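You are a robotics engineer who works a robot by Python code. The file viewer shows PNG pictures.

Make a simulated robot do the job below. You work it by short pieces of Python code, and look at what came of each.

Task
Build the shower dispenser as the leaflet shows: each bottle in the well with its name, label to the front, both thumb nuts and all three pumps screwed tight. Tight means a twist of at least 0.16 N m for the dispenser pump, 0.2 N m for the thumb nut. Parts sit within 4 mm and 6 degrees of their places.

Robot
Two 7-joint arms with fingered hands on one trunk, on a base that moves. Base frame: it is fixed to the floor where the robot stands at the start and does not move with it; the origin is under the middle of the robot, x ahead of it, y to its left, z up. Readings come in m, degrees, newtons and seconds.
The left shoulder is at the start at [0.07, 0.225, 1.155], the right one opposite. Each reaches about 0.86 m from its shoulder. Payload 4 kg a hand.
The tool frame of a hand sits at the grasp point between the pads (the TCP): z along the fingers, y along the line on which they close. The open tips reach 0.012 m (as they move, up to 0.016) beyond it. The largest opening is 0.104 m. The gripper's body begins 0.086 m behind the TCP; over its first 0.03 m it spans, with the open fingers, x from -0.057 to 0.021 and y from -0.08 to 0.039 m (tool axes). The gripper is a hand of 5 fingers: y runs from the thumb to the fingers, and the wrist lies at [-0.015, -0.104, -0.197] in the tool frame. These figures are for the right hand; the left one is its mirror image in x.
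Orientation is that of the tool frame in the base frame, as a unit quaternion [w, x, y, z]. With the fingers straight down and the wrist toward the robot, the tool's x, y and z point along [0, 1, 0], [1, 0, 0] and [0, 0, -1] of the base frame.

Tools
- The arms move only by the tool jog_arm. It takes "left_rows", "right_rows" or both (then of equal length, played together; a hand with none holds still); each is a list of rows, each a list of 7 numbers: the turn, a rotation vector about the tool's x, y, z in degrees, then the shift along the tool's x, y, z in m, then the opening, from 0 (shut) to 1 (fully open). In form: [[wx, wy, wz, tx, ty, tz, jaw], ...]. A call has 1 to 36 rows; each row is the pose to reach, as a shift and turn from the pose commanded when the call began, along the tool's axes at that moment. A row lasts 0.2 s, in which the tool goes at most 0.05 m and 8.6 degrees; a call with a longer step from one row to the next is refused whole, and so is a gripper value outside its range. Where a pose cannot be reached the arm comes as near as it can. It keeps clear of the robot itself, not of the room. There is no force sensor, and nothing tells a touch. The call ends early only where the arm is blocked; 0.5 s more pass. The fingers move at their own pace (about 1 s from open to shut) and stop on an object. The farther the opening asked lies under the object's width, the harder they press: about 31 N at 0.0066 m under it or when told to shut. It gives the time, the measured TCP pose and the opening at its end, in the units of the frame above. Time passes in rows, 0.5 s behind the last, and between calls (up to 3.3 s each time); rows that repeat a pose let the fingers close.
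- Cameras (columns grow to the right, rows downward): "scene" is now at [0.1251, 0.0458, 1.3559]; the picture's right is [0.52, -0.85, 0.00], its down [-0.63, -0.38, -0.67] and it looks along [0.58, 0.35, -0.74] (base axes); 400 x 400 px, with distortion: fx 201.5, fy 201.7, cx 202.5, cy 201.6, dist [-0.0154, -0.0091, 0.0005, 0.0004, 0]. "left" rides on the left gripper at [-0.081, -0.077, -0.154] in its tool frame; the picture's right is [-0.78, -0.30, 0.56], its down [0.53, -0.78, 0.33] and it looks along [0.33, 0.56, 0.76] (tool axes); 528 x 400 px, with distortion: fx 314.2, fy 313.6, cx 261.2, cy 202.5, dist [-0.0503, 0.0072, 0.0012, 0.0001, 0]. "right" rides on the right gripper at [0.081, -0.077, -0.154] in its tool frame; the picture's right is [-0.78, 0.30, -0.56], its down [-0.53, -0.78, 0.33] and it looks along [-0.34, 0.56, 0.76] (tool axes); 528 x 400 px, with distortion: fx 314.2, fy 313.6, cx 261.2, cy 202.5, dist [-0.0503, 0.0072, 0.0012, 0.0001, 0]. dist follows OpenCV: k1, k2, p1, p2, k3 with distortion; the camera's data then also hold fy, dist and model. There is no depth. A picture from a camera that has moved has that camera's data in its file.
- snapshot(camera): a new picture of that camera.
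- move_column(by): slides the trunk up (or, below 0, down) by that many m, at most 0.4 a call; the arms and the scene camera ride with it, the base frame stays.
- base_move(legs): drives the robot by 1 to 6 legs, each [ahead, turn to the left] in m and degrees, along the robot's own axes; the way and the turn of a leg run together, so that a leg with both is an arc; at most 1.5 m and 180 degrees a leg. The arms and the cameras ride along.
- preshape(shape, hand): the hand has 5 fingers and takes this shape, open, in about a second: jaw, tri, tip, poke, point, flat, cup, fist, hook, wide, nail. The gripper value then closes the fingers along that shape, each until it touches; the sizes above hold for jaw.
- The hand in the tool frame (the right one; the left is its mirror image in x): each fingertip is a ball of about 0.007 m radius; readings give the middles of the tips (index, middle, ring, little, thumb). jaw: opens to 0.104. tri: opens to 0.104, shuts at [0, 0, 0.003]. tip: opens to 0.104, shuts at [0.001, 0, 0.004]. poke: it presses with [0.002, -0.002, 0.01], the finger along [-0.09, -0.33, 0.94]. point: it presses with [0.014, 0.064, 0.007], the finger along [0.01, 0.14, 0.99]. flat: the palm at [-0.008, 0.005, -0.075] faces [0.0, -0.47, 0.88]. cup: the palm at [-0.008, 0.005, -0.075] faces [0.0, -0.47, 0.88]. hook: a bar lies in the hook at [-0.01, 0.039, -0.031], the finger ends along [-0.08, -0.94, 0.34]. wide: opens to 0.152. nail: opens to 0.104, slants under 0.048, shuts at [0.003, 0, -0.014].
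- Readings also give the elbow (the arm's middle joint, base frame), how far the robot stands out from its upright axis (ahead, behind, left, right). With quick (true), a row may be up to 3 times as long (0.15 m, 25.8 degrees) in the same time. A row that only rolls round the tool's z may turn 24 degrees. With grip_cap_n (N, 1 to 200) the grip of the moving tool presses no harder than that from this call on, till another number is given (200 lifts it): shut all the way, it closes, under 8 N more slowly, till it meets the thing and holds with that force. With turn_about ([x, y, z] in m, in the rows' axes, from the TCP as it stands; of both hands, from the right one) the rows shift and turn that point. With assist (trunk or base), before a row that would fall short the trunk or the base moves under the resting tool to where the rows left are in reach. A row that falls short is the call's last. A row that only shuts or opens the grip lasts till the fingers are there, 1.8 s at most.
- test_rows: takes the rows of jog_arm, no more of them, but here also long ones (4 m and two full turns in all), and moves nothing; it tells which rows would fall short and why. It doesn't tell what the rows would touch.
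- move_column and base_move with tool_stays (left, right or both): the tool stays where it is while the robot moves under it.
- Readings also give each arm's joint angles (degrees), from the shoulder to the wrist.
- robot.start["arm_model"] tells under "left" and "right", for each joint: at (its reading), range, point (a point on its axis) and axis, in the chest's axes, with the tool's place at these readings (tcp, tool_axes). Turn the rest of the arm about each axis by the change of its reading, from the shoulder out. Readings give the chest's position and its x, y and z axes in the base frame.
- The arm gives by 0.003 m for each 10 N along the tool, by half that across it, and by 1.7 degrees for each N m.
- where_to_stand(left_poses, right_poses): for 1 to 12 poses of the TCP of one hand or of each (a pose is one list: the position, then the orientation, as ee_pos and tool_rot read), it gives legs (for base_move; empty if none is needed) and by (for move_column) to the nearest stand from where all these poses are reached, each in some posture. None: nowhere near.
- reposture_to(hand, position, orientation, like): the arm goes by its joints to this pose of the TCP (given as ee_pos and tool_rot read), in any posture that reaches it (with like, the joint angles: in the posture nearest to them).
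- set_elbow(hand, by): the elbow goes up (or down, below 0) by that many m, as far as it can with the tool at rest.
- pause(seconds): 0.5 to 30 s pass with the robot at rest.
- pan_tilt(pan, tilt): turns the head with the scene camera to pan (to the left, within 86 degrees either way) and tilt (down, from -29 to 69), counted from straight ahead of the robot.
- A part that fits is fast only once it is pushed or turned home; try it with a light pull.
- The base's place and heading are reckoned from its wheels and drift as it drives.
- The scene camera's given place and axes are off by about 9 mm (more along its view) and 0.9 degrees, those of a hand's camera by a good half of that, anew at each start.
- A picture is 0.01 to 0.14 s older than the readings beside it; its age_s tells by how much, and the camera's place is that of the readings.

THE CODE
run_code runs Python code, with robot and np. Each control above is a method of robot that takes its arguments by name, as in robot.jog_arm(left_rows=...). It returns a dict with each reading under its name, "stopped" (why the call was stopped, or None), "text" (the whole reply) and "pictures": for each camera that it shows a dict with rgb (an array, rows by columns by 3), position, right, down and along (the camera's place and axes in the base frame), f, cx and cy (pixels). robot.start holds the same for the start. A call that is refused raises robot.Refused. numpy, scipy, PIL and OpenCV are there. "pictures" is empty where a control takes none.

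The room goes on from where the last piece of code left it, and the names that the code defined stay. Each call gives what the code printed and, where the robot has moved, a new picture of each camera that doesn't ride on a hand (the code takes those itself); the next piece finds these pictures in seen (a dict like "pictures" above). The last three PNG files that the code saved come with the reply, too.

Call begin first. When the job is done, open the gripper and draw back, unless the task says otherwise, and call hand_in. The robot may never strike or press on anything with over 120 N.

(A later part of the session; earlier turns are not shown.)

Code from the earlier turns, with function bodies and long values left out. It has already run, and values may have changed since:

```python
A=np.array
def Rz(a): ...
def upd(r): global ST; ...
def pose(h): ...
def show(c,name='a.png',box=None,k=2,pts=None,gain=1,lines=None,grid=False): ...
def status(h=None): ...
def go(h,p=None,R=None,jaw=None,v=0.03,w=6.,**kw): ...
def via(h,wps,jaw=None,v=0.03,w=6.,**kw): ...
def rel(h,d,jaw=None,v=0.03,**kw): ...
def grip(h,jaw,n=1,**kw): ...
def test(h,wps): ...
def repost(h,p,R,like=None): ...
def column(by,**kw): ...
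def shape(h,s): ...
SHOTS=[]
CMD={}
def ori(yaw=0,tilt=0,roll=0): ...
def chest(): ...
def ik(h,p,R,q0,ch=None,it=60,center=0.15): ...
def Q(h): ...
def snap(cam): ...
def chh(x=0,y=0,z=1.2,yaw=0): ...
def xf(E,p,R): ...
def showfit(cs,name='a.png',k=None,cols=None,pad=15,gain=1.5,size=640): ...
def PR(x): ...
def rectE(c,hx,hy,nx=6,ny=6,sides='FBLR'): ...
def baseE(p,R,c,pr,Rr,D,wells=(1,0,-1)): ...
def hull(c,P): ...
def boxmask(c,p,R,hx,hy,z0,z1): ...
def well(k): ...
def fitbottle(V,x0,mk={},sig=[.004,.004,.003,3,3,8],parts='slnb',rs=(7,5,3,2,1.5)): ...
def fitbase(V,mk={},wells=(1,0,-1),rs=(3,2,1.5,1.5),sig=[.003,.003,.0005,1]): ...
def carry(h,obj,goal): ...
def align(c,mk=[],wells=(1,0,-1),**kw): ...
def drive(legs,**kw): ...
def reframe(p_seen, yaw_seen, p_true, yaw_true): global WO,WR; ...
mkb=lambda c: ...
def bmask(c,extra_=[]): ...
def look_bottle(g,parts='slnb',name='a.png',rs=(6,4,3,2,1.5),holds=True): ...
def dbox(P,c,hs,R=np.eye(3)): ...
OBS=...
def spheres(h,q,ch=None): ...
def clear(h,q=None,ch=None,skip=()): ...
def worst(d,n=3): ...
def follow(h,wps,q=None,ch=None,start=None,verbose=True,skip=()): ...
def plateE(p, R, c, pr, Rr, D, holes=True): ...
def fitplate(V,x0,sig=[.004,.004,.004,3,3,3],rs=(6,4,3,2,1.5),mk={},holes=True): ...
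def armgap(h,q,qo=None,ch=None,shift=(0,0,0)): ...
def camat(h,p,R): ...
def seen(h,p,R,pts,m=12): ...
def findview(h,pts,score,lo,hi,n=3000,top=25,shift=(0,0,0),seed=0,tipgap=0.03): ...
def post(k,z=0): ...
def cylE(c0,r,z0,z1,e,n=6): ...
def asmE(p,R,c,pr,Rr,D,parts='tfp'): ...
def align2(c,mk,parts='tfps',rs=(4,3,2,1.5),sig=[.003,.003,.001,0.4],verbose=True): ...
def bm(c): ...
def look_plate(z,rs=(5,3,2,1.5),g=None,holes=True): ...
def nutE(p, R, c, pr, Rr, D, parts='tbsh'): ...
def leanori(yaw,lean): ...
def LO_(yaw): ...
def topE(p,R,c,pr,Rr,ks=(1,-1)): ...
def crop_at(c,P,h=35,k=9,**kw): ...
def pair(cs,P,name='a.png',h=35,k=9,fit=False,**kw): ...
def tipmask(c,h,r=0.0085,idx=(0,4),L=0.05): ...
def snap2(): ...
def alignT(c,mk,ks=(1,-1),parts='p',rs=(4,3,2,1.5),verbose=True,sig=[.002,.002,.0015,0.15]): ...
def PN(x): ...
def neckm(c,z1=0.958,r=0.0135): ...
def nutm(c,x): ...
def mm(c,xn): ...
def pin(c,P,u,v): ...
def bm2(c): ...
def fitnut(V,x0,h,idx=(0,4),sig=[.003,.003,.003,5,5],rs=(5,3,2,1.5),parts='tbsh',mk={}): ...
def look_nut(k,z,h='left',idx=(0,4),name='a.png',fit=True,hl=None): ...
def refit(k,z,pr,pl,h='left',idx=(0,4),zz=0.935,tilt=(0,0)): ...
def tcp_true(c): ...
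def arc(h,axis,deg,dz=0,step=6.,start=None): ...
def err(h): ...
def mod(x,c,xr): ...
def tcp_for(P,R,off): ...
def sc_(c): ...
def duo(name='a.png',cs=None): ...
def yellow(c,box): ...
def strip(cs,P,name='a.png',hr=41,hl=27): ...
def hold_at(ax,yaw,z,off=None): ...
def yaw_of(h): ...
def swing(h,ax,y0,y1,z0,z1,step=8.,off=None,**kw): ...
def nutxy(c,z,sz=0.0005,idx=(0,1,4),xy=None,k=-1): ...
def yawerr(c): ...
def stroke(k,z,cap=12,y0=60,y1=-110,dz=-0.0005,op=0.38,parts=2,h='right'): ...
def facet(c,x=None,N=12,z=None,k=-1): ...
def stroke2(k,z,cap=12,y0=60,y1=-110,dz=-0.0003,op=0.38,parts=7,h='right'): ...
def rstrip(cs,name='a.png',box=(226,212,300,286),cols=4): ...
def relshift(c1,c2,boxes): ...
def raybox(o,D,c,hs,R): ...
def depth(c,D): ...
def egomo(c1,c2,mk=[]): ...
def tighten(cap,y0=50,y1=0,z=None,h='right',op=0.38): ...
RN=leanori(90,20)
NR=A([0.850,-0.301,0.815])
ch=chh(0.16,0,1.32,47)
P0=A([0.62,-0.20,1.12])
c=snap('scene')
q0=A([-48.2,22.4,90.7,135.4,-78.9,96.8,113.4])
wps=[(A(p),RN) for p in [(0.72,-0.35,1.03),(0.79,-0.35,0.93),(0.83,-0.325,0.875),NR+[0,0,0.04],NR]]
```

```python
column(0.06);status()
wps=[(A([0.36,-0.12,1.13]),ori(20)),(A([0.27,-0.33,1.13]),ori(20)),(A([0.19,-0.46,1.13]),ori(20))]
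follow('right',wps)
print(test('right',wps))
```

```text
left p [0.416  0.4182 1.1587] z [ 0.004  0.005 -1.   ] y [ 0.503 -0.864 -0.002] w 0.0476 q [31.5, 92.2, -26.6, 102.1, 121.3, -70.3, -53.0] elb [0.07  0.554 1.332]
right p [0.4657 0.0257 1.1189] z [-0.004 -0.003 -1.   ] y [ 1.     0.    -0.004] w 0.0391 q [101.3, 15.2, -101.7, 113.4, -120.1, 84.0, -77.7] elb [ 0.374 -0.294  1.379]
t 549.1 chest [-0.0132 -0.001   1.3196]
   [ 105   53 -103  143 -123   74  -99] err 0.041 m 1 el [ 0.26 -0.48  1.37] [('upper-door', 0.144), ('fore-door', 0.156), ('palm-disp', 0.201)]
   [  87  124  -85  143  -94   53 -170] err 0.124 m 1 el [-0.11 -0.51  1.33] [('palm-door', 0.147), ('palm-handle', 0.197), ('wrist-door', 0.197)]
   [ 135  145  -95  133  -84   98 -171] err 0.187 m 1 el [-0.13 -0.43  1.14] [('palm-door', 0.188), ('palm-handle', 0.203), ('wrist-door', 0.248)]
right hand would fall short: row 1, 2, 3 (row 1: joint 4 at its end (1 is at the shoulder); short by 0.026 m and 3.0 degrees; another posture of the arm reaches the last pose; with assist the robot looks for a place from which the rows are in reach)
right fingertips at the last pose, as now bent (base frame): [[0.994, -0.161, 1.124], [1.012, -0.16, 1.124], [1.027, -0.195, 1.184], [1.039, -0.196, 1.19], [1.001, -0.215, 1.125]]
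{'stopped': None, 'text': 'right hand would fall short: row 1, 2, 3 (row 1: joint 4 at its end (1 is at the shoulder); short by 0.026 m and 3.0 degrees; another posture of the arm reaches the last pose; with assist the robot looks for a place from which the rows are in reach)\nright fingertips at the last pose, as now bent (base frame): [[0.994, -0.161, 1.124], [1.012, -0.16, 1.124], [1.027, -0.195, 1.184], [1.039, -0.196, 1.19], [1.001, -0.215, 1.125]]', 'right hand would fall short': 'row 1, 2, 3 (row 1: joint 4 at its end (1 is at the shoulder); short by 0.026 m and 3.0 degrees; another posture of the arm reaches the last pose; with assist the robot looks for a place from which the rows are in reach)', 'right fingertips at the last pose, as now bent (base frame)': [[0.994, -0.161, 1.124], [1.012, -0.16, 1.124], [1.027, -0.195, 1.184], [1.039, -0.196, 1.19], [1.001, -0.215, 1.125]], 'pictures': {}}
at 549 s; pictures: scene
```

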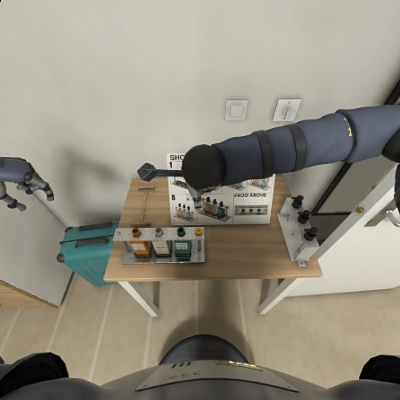

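```python
drive([[-0.30,0]]);status()
cp,cR=chest() if isinstance(chest(),tuple) else (chest(),None)
print(cp,cR)
P0=A([0.625,-0.185,1.125])
q,e,m,el=ik('right',P0,RN,q0,ch);print(q,e,m)
Pl=Rz(-47)@(P0-ch[0]);Rl=Rz(-47)@RN
print(Pl,cp+cR@Pl)
```

```text
chest [-0.3174 -0.0007  1.3189] heading 0.01
left p [0.114  0.4171 1.1596] z [ 0.004  0.005 -1.   ] y [ 0.499 -0.867 -0.002] w 0.0476 q [31.5, 91.9, -26.5, 101.9, 121.0, -70.7, -52.8] elb [-0.234  0.555  1.332]
right p [0.1627 0.0249 1.1193] z [-0.002 -0.    -1.   ] y [ 1.    -0.002 -0.002] w 0.0391 q [101.4, 15.3, -101.7, 113.4, -120.0, 84.0, -77.7] elb [ 0.071 -0.295  1.377]
t 551.6 chest [-0.3174 -0.0007  1.3189]
[-0.3174 -0.0007  1.3189] [[ 1.     -0.0002 -0.0012]
 [ 0.0002  1.      0.0002]
 [ 0.0011 -0.0002  1.    ]]
[-47.1838  24.7031  89.3279 136.8238 -79.8397  96.1429 117.0404] 2.2399847653098764e-16 7.176160611214499
[ 0.1818 -0.4662 -0.195 ] [-0.1353 -0.4669  1.1242]
at 552 s; pictures: scene
```

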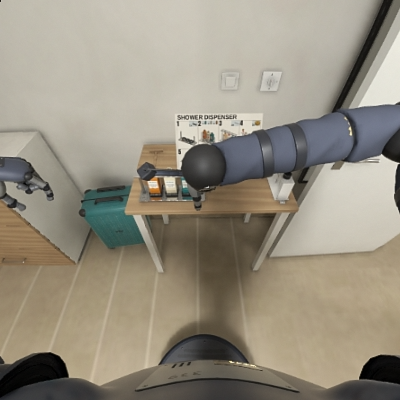

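```python
shape('right','tip');grip('right',0.5)
try:
    r=repost('right',cp+cR@Pl,cR@Rl,like=q.tolist())
except Exception as ex: print('EXC',ex)
status()
```

```text
left p [0.1152 0.4177 1.1584] z [ 0.004  0.005 -1.   ] y [ 0.499 -0.867 -0.002] w 0.0476 q [30.0, 92.0, -24.9, 101.9, 121.2, -70.7, -52.8] elb [-0.234  0.555  1.332]
right p [-0.1352 -0.4674  1.1237] z [ 0.23  -0.246 -0.941] y [0.733 0.681 0.001] w 0.0513 q [-50.9, 24.6, 89.6, 136.8, -78.4, 92.9, 116.5] elb [-0.474 -0.381  1.136]
t 560.6 chest [-0.3164 -0.0019  1.3188]
at 561 s; pictures: scene
```

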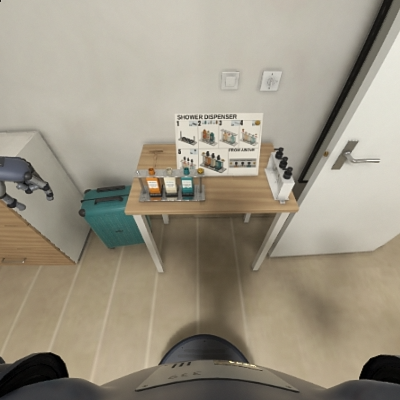

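```python
drive([[0.40,0]]);print(worst(clear('right')),worst(clear('left')))
drive([[0.075,0]]);print(worst(clear('right')),worst(clear('left')))
for yw in (10,20,30,40,47):
    print(yw,worst(clear('right',Q('right'),chh(chest()[0][0],0,1.32,yw))))
status()
robot.pan_tilt(pan=-50,tilt=40);c=snap('scene');show(c,'a.png');c=snap('right');show(c,'b.png')
```

```text
chest [0.0897 0.0006 1.3196] heading 0.08
[('palm-door', 0.178), ('palm-handle', 0.199), ('wrist-door', 0.239)] [('palm-disp', 0.252), ('palm-wall', 0.29), ('wrist-disp', 0.312)]
chest [0.1599 0.0013 1.3181] heading 0.07
[('palm-door', 0.113), ('wrist-door', 0.17), ('palm-handle', 0.17)] [('palm-wall', 0.219), ('wrist-wall', 0.259), ('palm-disp', 0.272)]
10 [('palm-door', 0.08), ('wrist-door', 0.103), ('fore-door', 0.141)]
20 [('palm-door', 0.07), ('fore-door', 0.076), ('wrist-door', 0.079)]
30 [('fore-door', 0.07), ('wrist-door', 0.078), ('palm-door', 0.123)]
40 [('fore-door', 0.114), ('wrist-door', 0.132), ('palm-leaf', 0.155)]
47 [('fore-door', 0.137), ('palm-leaf', 0.14), ('upper-pumps', 0.145)]
left p [0.5892 0.4199 1.1594] z [ 0.004  0.005 -1.   ] y [ 0.5   -0.866 -0.002] w 0.0476 q [30.0, 92.0, -24.9, 101.9, 121.1, -70.8, -52.8] elb [0.245 0.556 1.332]
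right p [ 0.3401 -0.4639  1.124 ] z [ 0.233 -0.247 -0.941] y [0.732 0.681 0.002] w 0.0513 q [-50.9, 24.7, 89.6, 136.8, -78.4, 92.9, 116.5] elb [ 0.009 -0.385  1.138]
t 565.2 chest [0.1599 0.0013 1.3181]
at 567 s; pictures: scene, a.png, b.png
```

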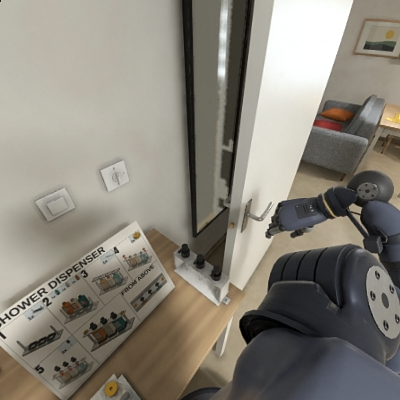

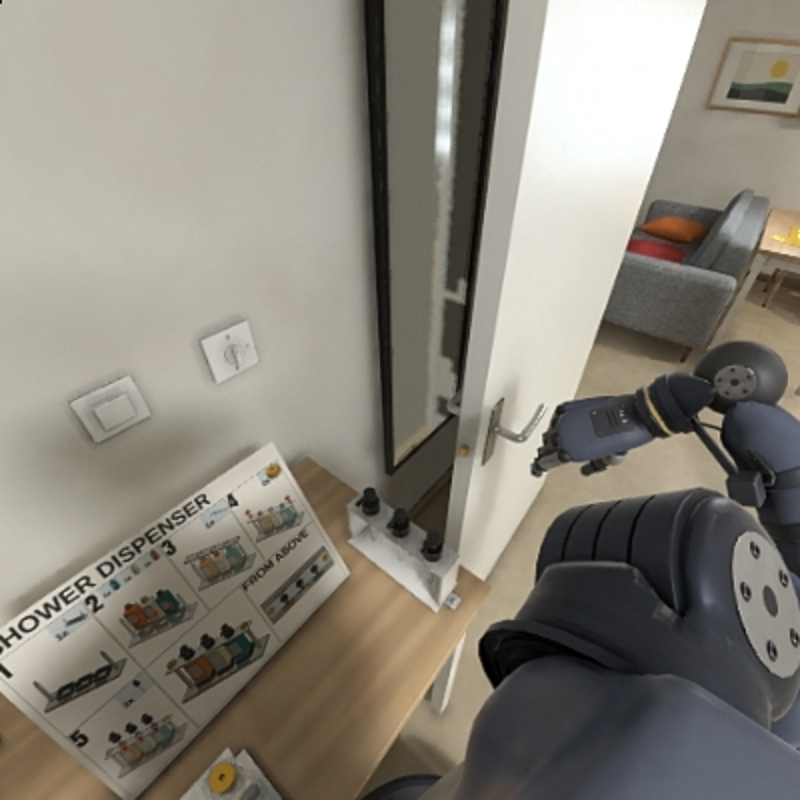

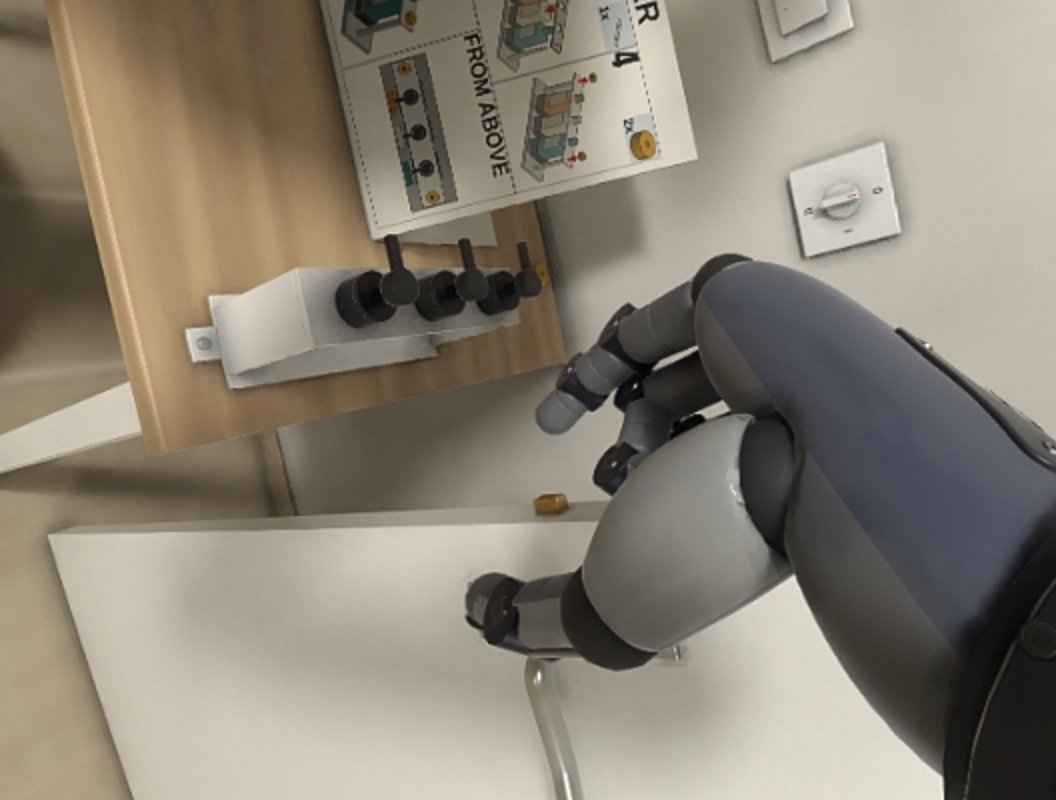

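```python
drive([[0,15]]);print(worst(clear('right')))
c=snap('right');show(c,'b.png')
drive([[0,32]]);print(worst(clear('right')))
status()
robot.pan_tilt(pan=-70,tilt=40);c=snap('scene');show(c,'a.png');c=snap('right');show(c,'c.png',pts=[NR])
```

```text
chest [0.1614 0.0002 1.3185] heading 15.44
[('palm-door', 0.062), ('wrist-door', 0.083), ('fore-door', 0.1)]
chest [0.1611 0.0002 1.3185] heading 46.95
[('fore-door', 0.136), ('palm-leaf', 0.138), ('upper-pumps', 0.144)]
left p [0.1501 0.6013 1.1601] z [-0.002  0.006 -1.   ] y [ 0.975 -0.224 -0.004] w 0.0476 q [29.9, 92.1, -24.9, 101.8, 121.3, -70.7, -52.9] elb [-0.187  0.444  1.331]
right p [ 0.6254 -0.1857  1.1248] z [ 0.34   0.002 -0.94 ] y [0.001 1.    0.003] w 0.0513 q [-51.0, 24.6, 89.6, 136.8, -78.3, 92.9, 116.5] elb [ 0.33  -0.376  1.135]
t 570.4 chest [0.1611 0.0002 1.3185]
at 572 s; pictures: scene, b.png, a.png, c.png
```

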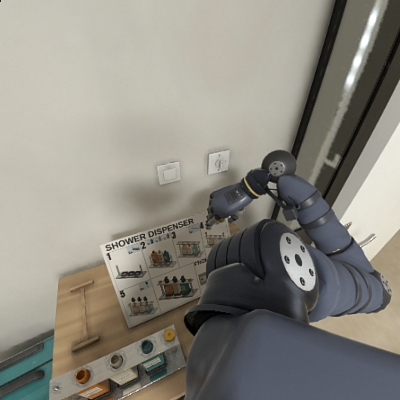

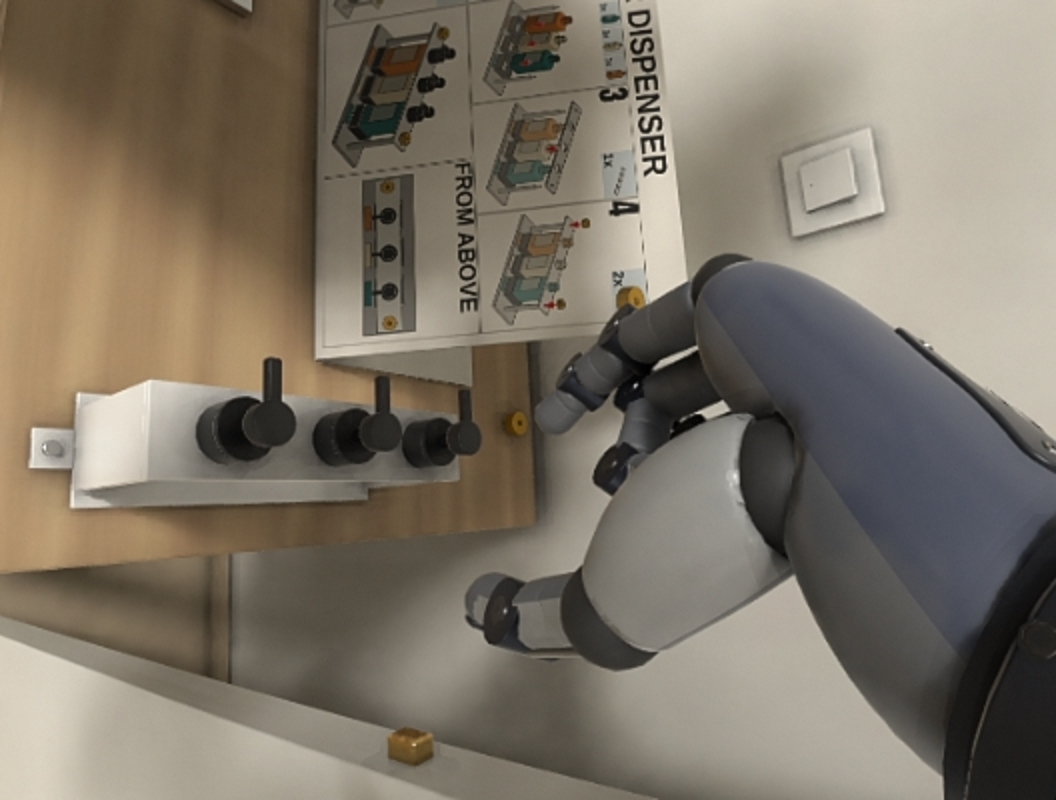

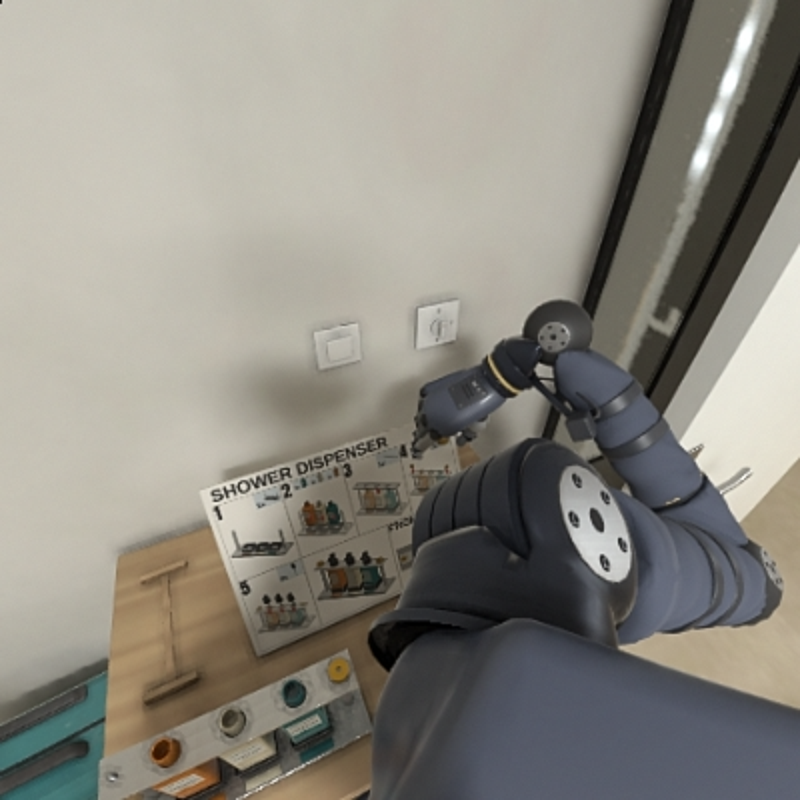

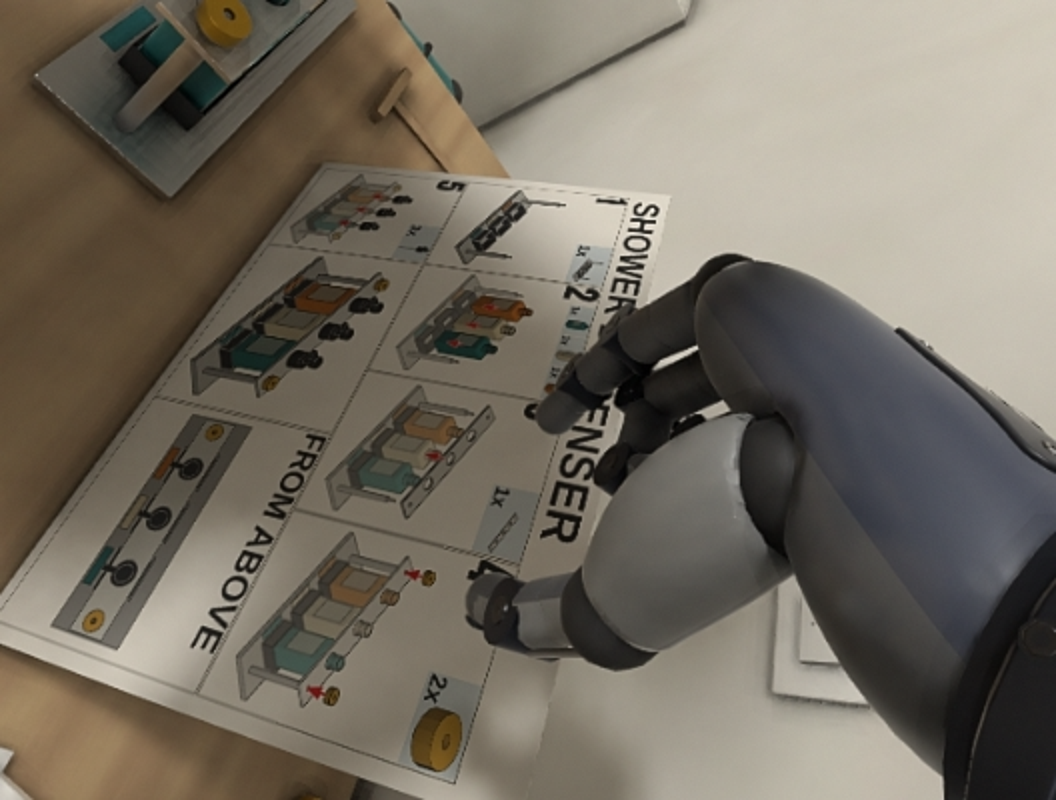

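```python
PUMPSHOTS=[s for s in SHOTS[-6:] if s['cam']=='right'];print([s['id'] for s in PUMPSHOTS])
wps=[(A(p),RN) for p in [(0.66,-0.27,1.115),(0.695,-0.335,1.09),(0.72,-0.35,1.03),(0.79,-0.35,0.93),(0.83,-0.325,0.875),NR+[0,0,0.04],NR]]
follow('right',wps)
for w in wps[:2]:
    go('right',*w,v=0.02);print(Q('right').round(0),worst(clear('right')))
c=snap('right');show(c,'c.png',pts=[NR]);status()
```

```text
[288, 289, 291]
   [-50  27  93 119 -78  99 102] err 0.0 m 13 el [ 0.35 -0.38  1.14] [('fore-door', 0.087), ('wrist-door', 0.109), ('palm-leaf', 0.113)]
   [-51  31  92 102 -81 100  89] err 0.0 m 15 el [ 0.37 -0.38  1.15] [('fore-door', 0.041), ('cam-door', 0.07), ('wrist-door', 0.08)]
   [-47  32  84  93 -86  96  80] err 0.0 m 17 el [ 0.38 -0.38  1.13] [('palm-leaf', 0.034), ('fore-door', 0.038), ('cam-door', 0.064)]
   [-37  40  69  71 -91  86  67] err 0.0 m 21 el [ 0.44 -0.36  1.12] [('palm-leaf', 0.022), ('palm-strut', 0.041), ('fore-door', 0.044)]
   [-28  44  56  59 -91  79  62] err 0.0 m 33 el [ 0.48 -0.34  1.11] [('palm-strut', 0.027), ('palm-wall', 0.037), ('fore-switch', 0.044)]
   [-23  46  50  54 -91  75  61] err 0.0 m 40 el [ 0.5  -0.32  1.11] [('palm-wall', 0.017), ('palm-strut', 0.028), ('fore-switch', 0.034)]
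   [-18  46  44  45 -89  72  54] err 0.0 m 43 el [ 0.52 -0.31  1.11] [('palm-wall', 0.017), ('cam-rack', 0.027), ('palm-strut', 0.028)]
[-52.  27.  93. 119. -77.  97. 102.] [('fore-door', 0.085), ('wrist-door', 0.108), ('palm-leaf', 0.113)]
[-53.  31.  91. 102. -79.  98.  89.] [('fore-door', 0.039), ('cam-door', 0.07), ('wrist-door', 0.08)]
left p [0.1504 0.6013 1.1601] z [-0.     0.004 -1.   ] y [ 0.974 -0.227 -0.001] w 0.0476 q [29.9, 92.1, -24.9, 101.8, 121.2, -70.7, -52.9] elb [-0.186  0.44   1.331]
right p [ 0.6941 -0.3334  1.09  ] z [ 0.338  0.003 -0.941] y [0.001 1.    0.004] w 0.0513 q [-52.8, 31.0, 91.3, 102.5, -79.2, 98.4, 89.0] elb [ 0.36  -0.387  1.155]
t 574.6 chest [0.1611 0.0003 1.3185]
at 575 s; pictures: scene, c.png
```

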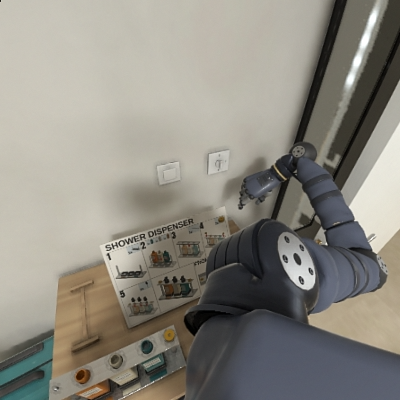

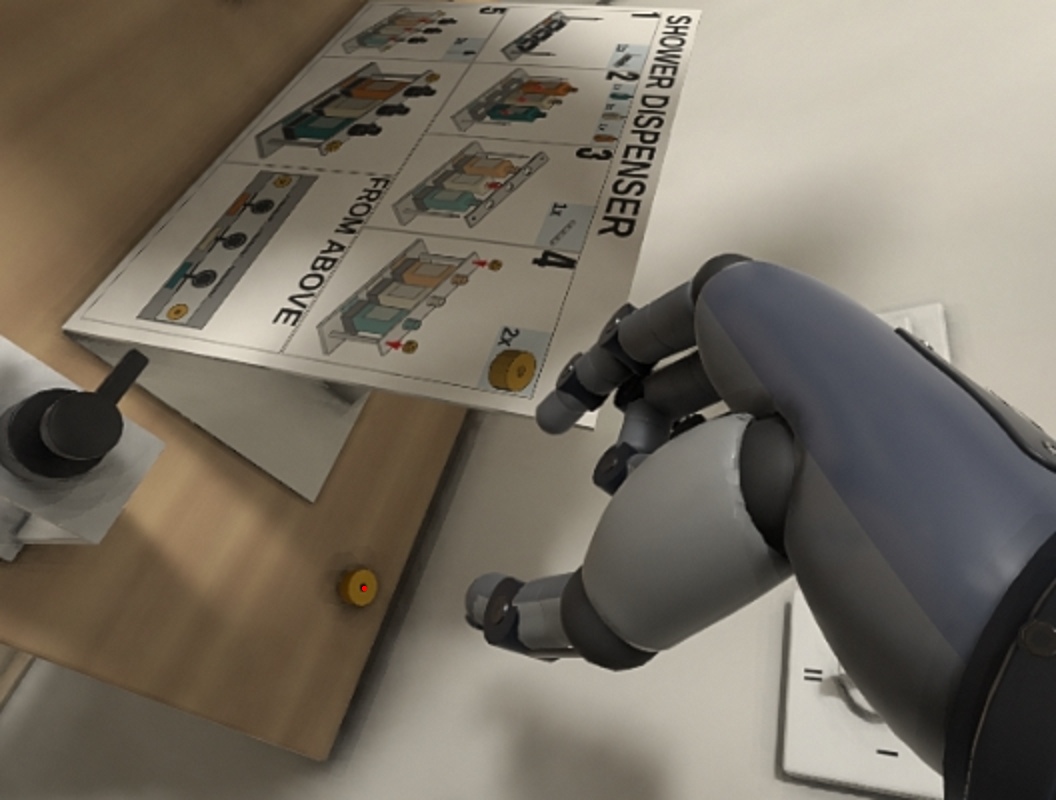

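```python
for p in [(0.72,-0.35,1.03),(0.755,-0.352,0.98),(0.79,-0.35,0.93)]:
    go('right',A(p),RN,v=0.015);print(Q('right').round(0),worst(clear('right')))
    c=snap('right')
show(SHOTS[-3],'a.png',pts=[NR]);show(c,'c.png',pts=[NR]);status()
cs=snap('scene');show(cs,'b.png',box=(180,110,400,300),k=4)
```

```text
[-49.  32.  84.  93. -84.  95.  80.] [('palm-leaf', 0.034), ('fore-door', 0.035), ('cam-door', 0.063)]
[-44.  35.  76.  83. -88.  90.  74.] [('palm-leaf', 0.026), ('fore-door', 0.044), ('palm-strut', 0.058)]
[-38.  40.  68.  71. -90.  85.  67.] [('palm-strut', 0.042), ('palm-leaf', 0.048), ('fore-door', 0.062)]
left p [0.1504 0.6013 1.1601] z [-0.     0.004 -1.   ] y [ 0.974 -0.227 -0.001] w 0.0476 q [29.9, 92.1, -25.0, 101.8, 121.3, -70.6, -53.0] elb [-0.186  0.44   1.331]
right p [ 0.7886 -0.3493  0.9286] z [ 0.339  0.    -0.941] y [0.002 1.    0.001] w 0.0513 q [-38.2, 39.7, 67.9, 71.3, -89.5, 84.9, 67.4] elb [ 0.438 -0.361  1.125]
t 579.1 chest [0.1611 0.0003 1.3189]
at 579 s; pictures: scene, a.png, c.png, b.png
```

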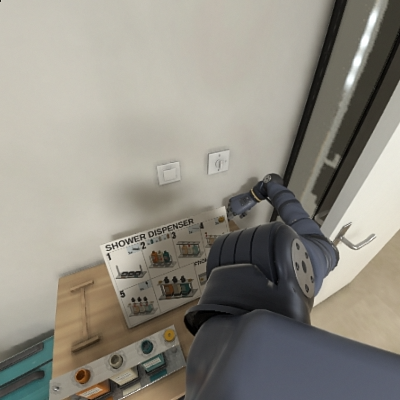

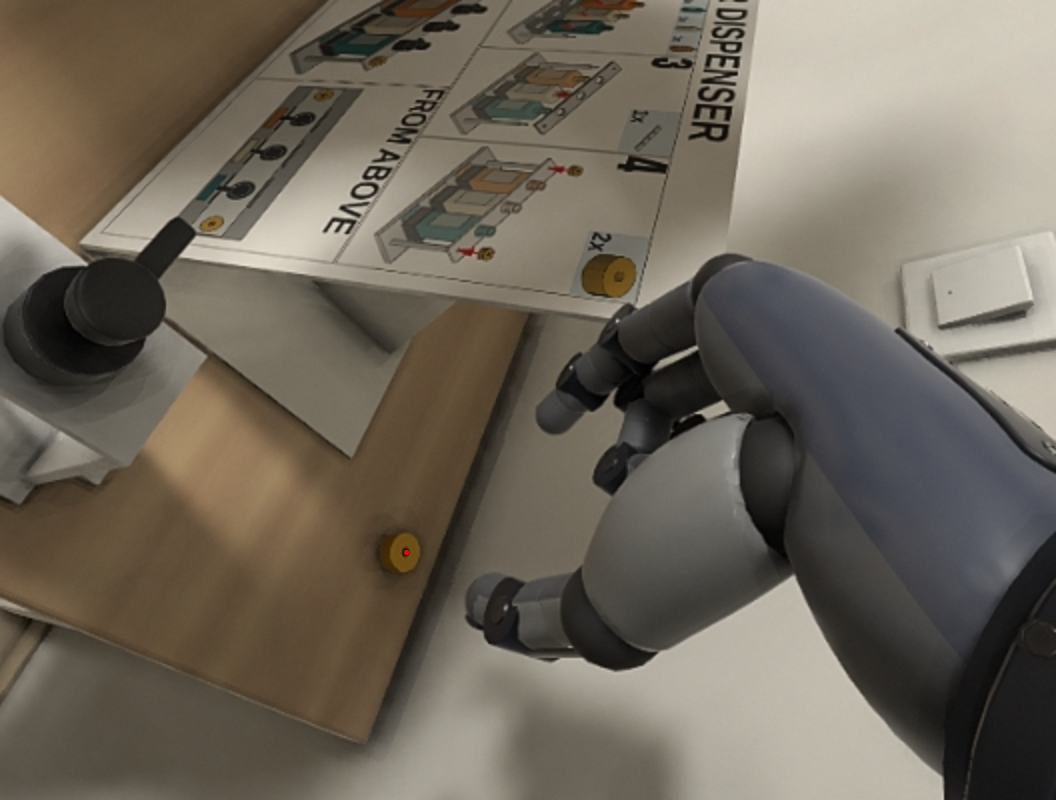

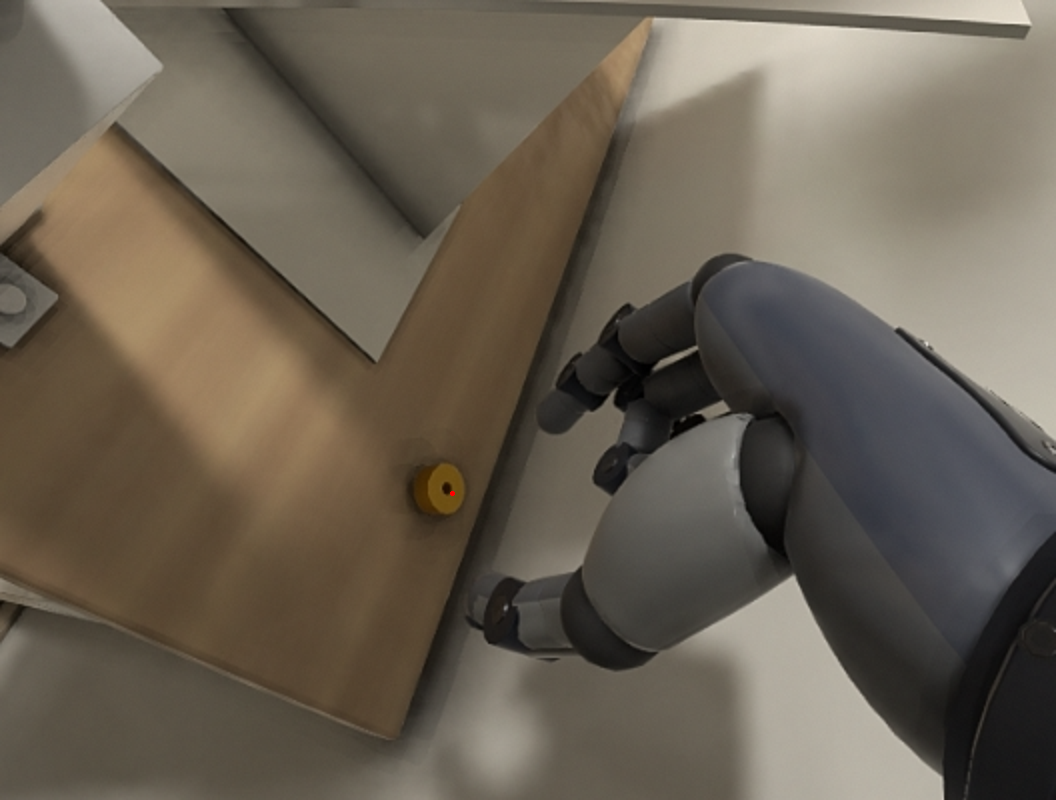

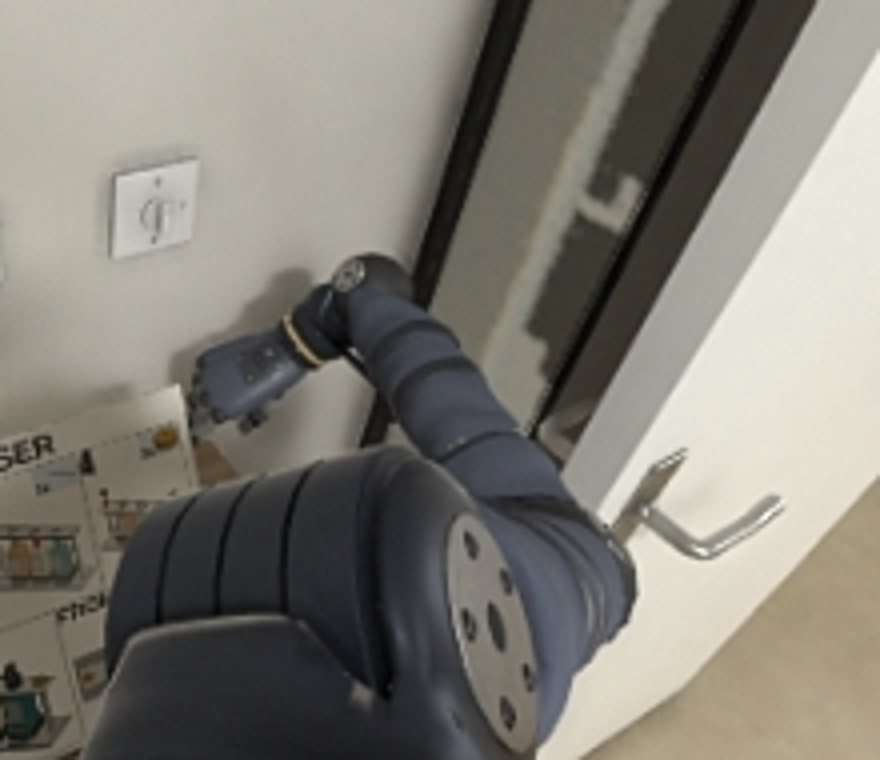

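```python
V=[c]
for p in [(0.81,-0.337,0.90),(0.828,-0.32,0.87)]:
    go('right',A(p),RN,v=0.012);print(Q('right').round(0),worst(clear('right')))
    c=snap('right');V.append(c)
for c in V:
    print(nutxy(c,0.8045,0.0005,idx=(0,4),xy=[0.848,-0.300]))
show(c,'c.png',pts=[NR]);status()
print(A(ST['right_fingertips']))
```

```text
[-32.  42.  63.  65. -92.  82.  65.] [('palm-strut', 0.031), ('cam-pumps', 0.052), ('palm-leaf', 0.057)]
[-27.  43.  57.  59. -93.  79.  62.] [('palm-strut', 0.022), ('palm-wall', 0.04), ('cam-pumps', 0.044)]
Traceback (most recent call last):
  File "code138", line 6, in <module>
    print(nutxy(c,0.8045,0.0005,idx=(0,4),xy=[0.848,-0.300]))
          ~~~~~^^^^^^^^^^^^^^^^^^^^^^^^^^^^^^^^^^^^^^^^^^^^^
  File "code114", line 5, in nutxy
    return efit([c],mod,x0,[.003,.003,sz,.1,.1],{c['id']:tipmask(c,c['cam'],idx=idx)},rs=(7,5,3,2,1.5),wl=(0.4,1,1),verbose=False)
                                                         ~~~~~~~^^^^^^^^^^^^^^^^^^^^
KeyError: 'tips'
at 582 s; pictures: scene
```

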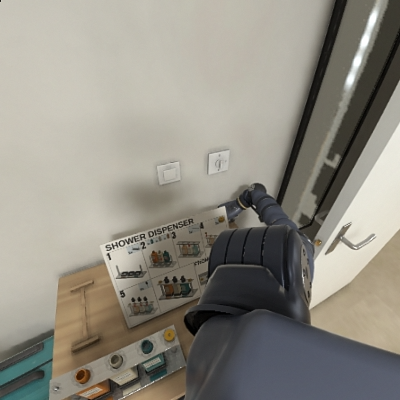

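```python
c=snap2()[0];print(c.keys())
x=nutxy(c,0.8045,0.0005,idx=(0,4),xy=[0.848,-0.300]);print(x, tcp_true(c),CMD['right'][0])
show(c,'c.png',pts=[NR]);status()
showfit([c],'a.png')
print(A(ST['right_fingertips']))
```

```text
dict_keys(['position', 'right', 'down', 'along', 'f', 'cx', 'cy', 'fy', 'dist', 'model', 'age_s', 'rgb', 'cam', 'raw', 'tool', 'poses', 'chest', 'head', 'id', 'tips'])
[ 0.8472 -0.3     0.8042 -0.0015  0.0032] [ 0.8257 -0.3194  0.868 ] [ 0.828 -0.32   0.87 ]
left p [0.1493 0.6018 1.1587] z [-0.002  0.004 -1.   ] y [ 0.974 -0.227 -0.003] w 0.0476 q [29.9, 92.1, -24.9, 101.8, 121.3, -70.7, -52.9] elb [-0.186  0.44   1.331]
right p [ 0.827  -0.3198  0.8689] z [ 0.339  0.    -0.941] y [0.002 1.    0.001] w 0.0513 q [-26.9, 42.8, 56.9, 59.1, -92.7, 79.0, 62.0] elb [ 0.478 -0.334  1.106]
t 581.7 chest [0.1615 0.0004 1.3186]
[[ 0.      0.0333  0.0042]
 [-0.0092 -0.0031 -0.0471]
 [-0.0252 -0.0065 -0.055 ]
 [-0.0363 -0.0072 -0.0616]
 [ 0.     -0.0342  0.0034]]
at 582 s; pictures: c.png, a.png
```

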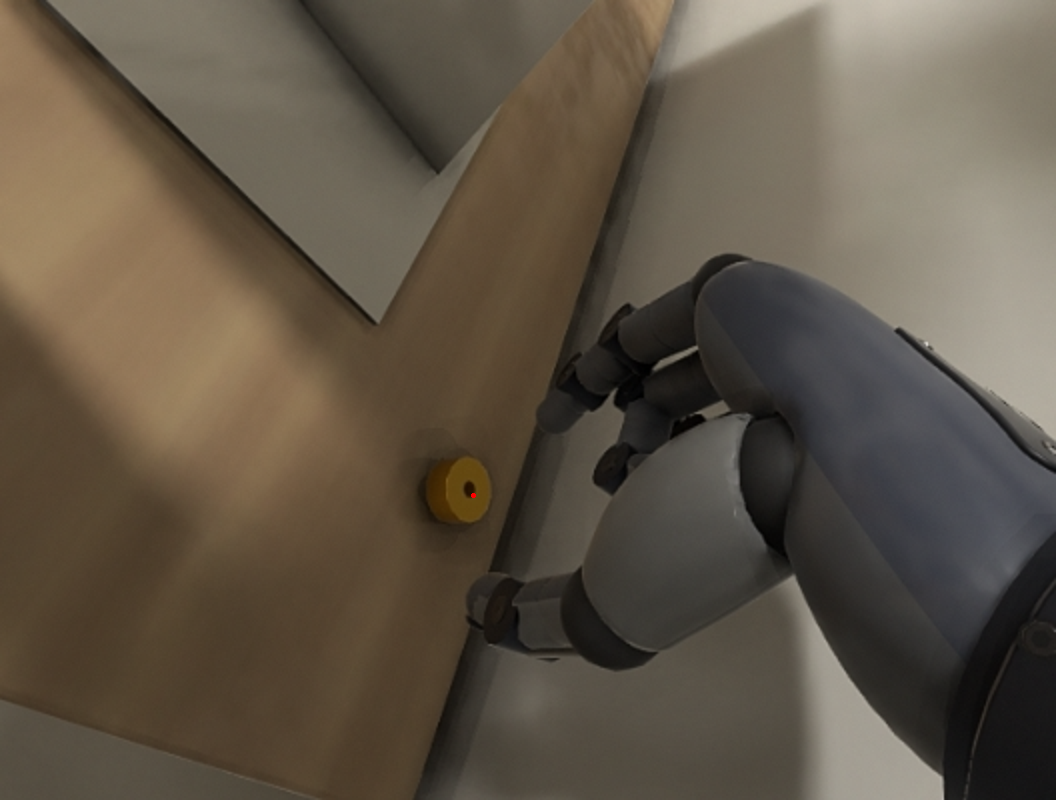

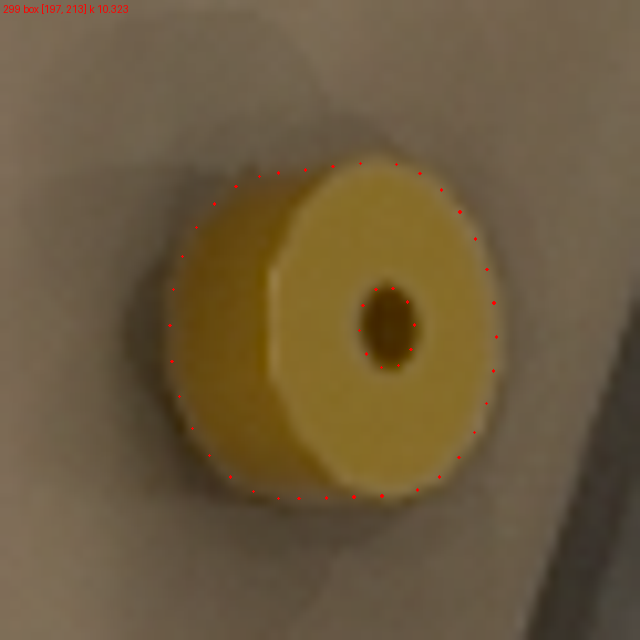

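```python
G=A([0.8482,-0.3006,0.8163])
go('right',G+[-0.007,-0.004,0.035],RN,v=0.01);print(worst(clear('right')))
go('right',G+[-0.002,0,0.018],RN,v=0.008);print(worst(clear('right')))
c=snap2()[0]
for sz in (0.0005,0.004):
    x=nutxy(c,0.8045,sz,idx=(0,4),xy=[0.847,-0.300]);print(x, tcp_true(c),CMD['right'][0])
show(c,'c.png');status()
showfit([c],'a.png')
```

```text
[('palm-strut', 0.022), ('palm-wall', 0.028), ('cam-rack', 0.039)]
[('palm-wall', 0.022), ('palm-strut', 0.025), ('cam-rack', 0.031)]
[ 0.8477 -0.3002  0.804  -0.0055  0.0071] [ 0.8436 -0.3     0.8326] [ 0.8462 -0.3006  0.8343]
[ 0.8485 -0.2997  0.8032 -0.0014  0.0009] [ 0.8436 -0.3     0.8326] [ 0.8462 -0.3006  0.8343]
left p [0.149  0.6017 1.1588] z [-0.     0.004 -1.   ] y [ 0.974 -0.227 -0.001] w 0.0476 q [29.9, 92.1, -24.9, 101.8, 121.3, -70.7, -52.9] elb [-0.186  0.44   1.331]
right p [ 0.8443 -0.3003  0.8344] z [ 0.336 -0.001 -0.942] y [0.004 1.    0.001] w 0.0513 q [-19.6, 44.0, 50.2, 50.9, -93.8, 75.4, 58.0] elb [ 0.508 -0.316  1.098]
t 583.6 chest [0.1612 0.0003 1.3186]
at 584 s; pictures: scene, c.png, a.png
```

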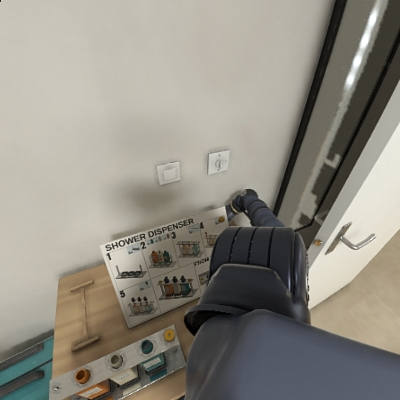

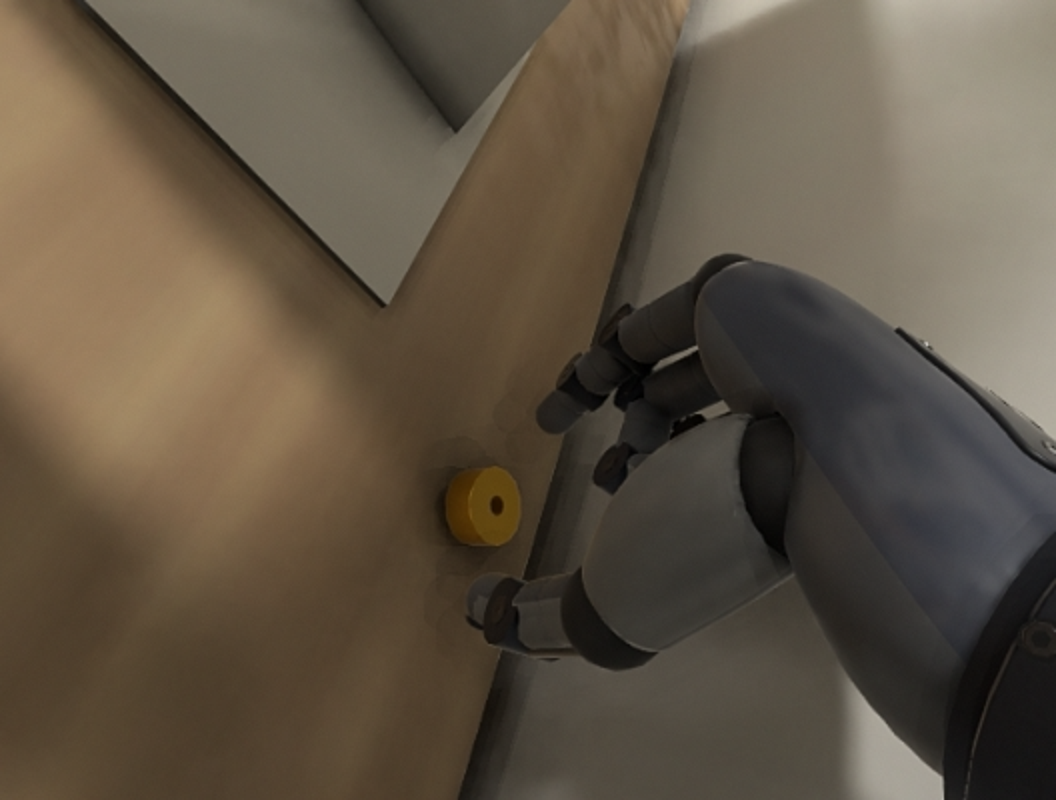

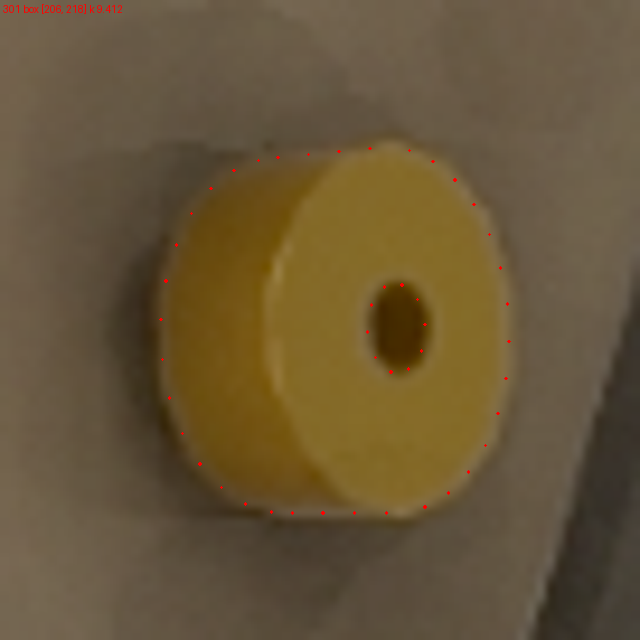

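```python
G=A([0.8488,-0.3006,0.8157])
go('right',G,RN,v=0.006)
c=snap2()[0];x=nutxy(c,0.804,0.0005,idx=(0,4),xy=[0.8478,-0.300]);print(x, tcp_true(c),CMD['right'][0],pose('right')[1].T@(x[:3]+[0,0,0.005]-tcp_true(c)))
show(c,'a.png',box=(190,160,330,340),k=5)
w=grip('right',0.0,grip_cap_n=7);print(w,A(ST['right_fingertips'])[[0,4]])
c=snap2()[0];show(c,'b.png',box=(190,160,330,340),k=5)
```

```text
[ 0.8479 -0.2988  0.8045  0.0041 -0.0044] [ 0.8453 -0.2991  0.8154] [ 0.8488 -0.3006  0.8157] [-0.0004  0.0004  0.0064]
0.0214 [[ 0.      0.0167  0.0041]
 [ 0.0005 -0.0177  0.0028]]
at 587 s; pictures: scene, a.png, b.png
```

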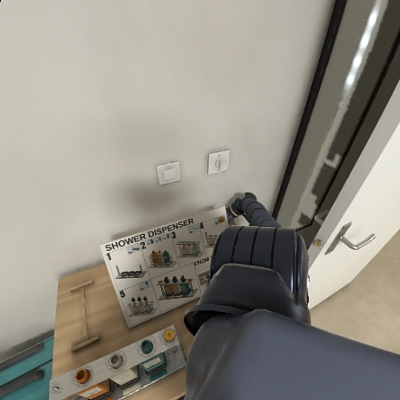

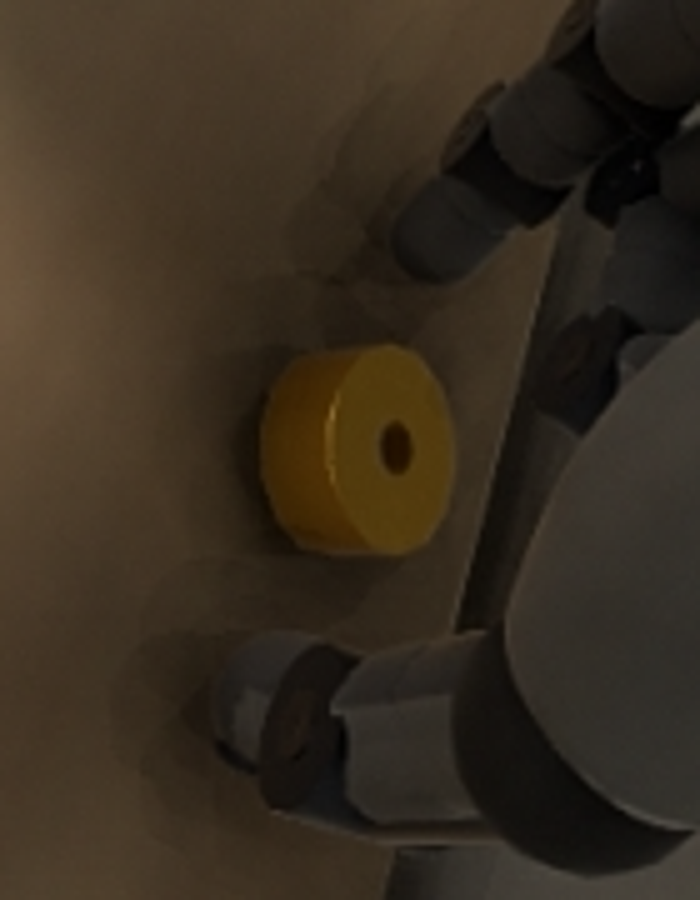

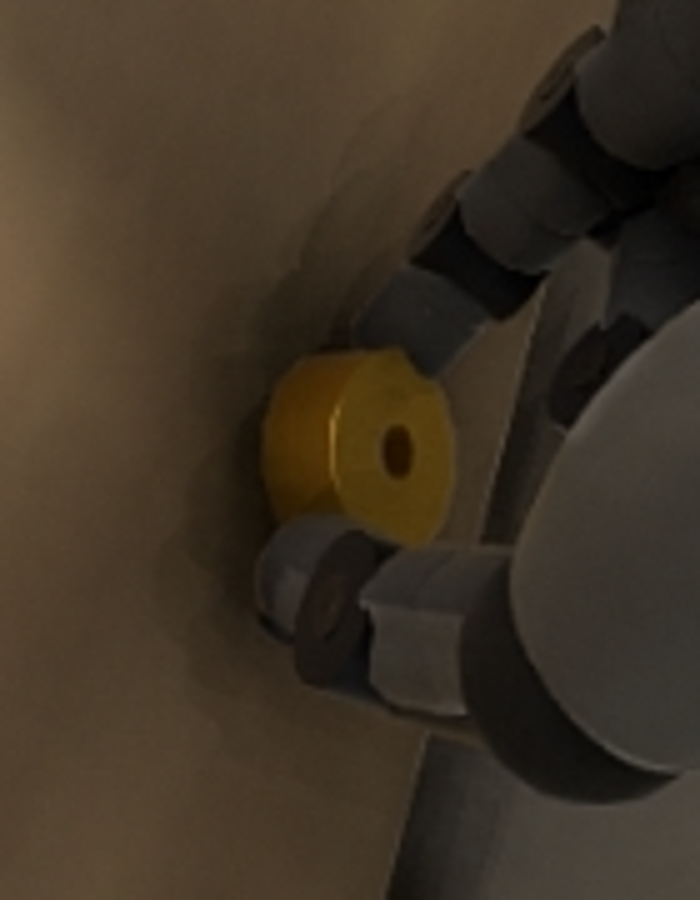

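```python
x0_=nutxy(c,0.8045,0.0005,idx=(0,4),xy=[0.8478,-0.299]);t0=pose('right')[1].T@(x0_[:3]-tcp_true(c));print(x0_,t0)
rel('right',[-0.003,0,0.012],v=0.004)
c=snap2()[0];show(c,'a.png',box=(190,160,330,340),k=5);print(ST['right_gripper_width'] if 'right_gripper_width' in ST else [k for k in ST if 'right' in k])
status()
x=nutxy(c,0.8165,0.002,idx=(0,4),xy=[0.8448,-0.299]);t=pose('right')[1].T@(x[:3]-tcp_true(c));print(x,t)
```

```text
[ 0.848  -0.2993  0.8044 -0.0094  0.0084] [ 0.001  -0.0002  0.0108]
['right_ee_pos', 'right_tool_rot', 'right_width', 'right_shape', 'right_fingertips', 'right_joint angles', 'right_elbow', "right joints allow a turn about the tool's z of"]
left p [0.1491 0.6017 1.1588] z [-0.     0.004 -1.   ] y [ 0.974 -0.227 -0.001] w 0.0476 q [29.9, 92.1, -24.9, 101.8, 121.3, -70.7, -52.9] elb [-0.186  0.44   1.331]
right p [ 0.8456 -0.3005  0.8255] z [ 0.336 -0.    -0.942] y [0.003 1.    0.001] w 0.0183 q [-18.9, 44.2, 49.2, 49.3, -93.4, 74.8, 56.8] elb [ 0.508 -0.312  1.101]
t 588.4 chest [0.1613 0.0004 1.3186]
[ 0.8457 -0.3004  0.8149 -0.0135 -0.0011] [ 0.0007 -0.0002  0.0114]
at 588 s; pictures: scene, a.png
```

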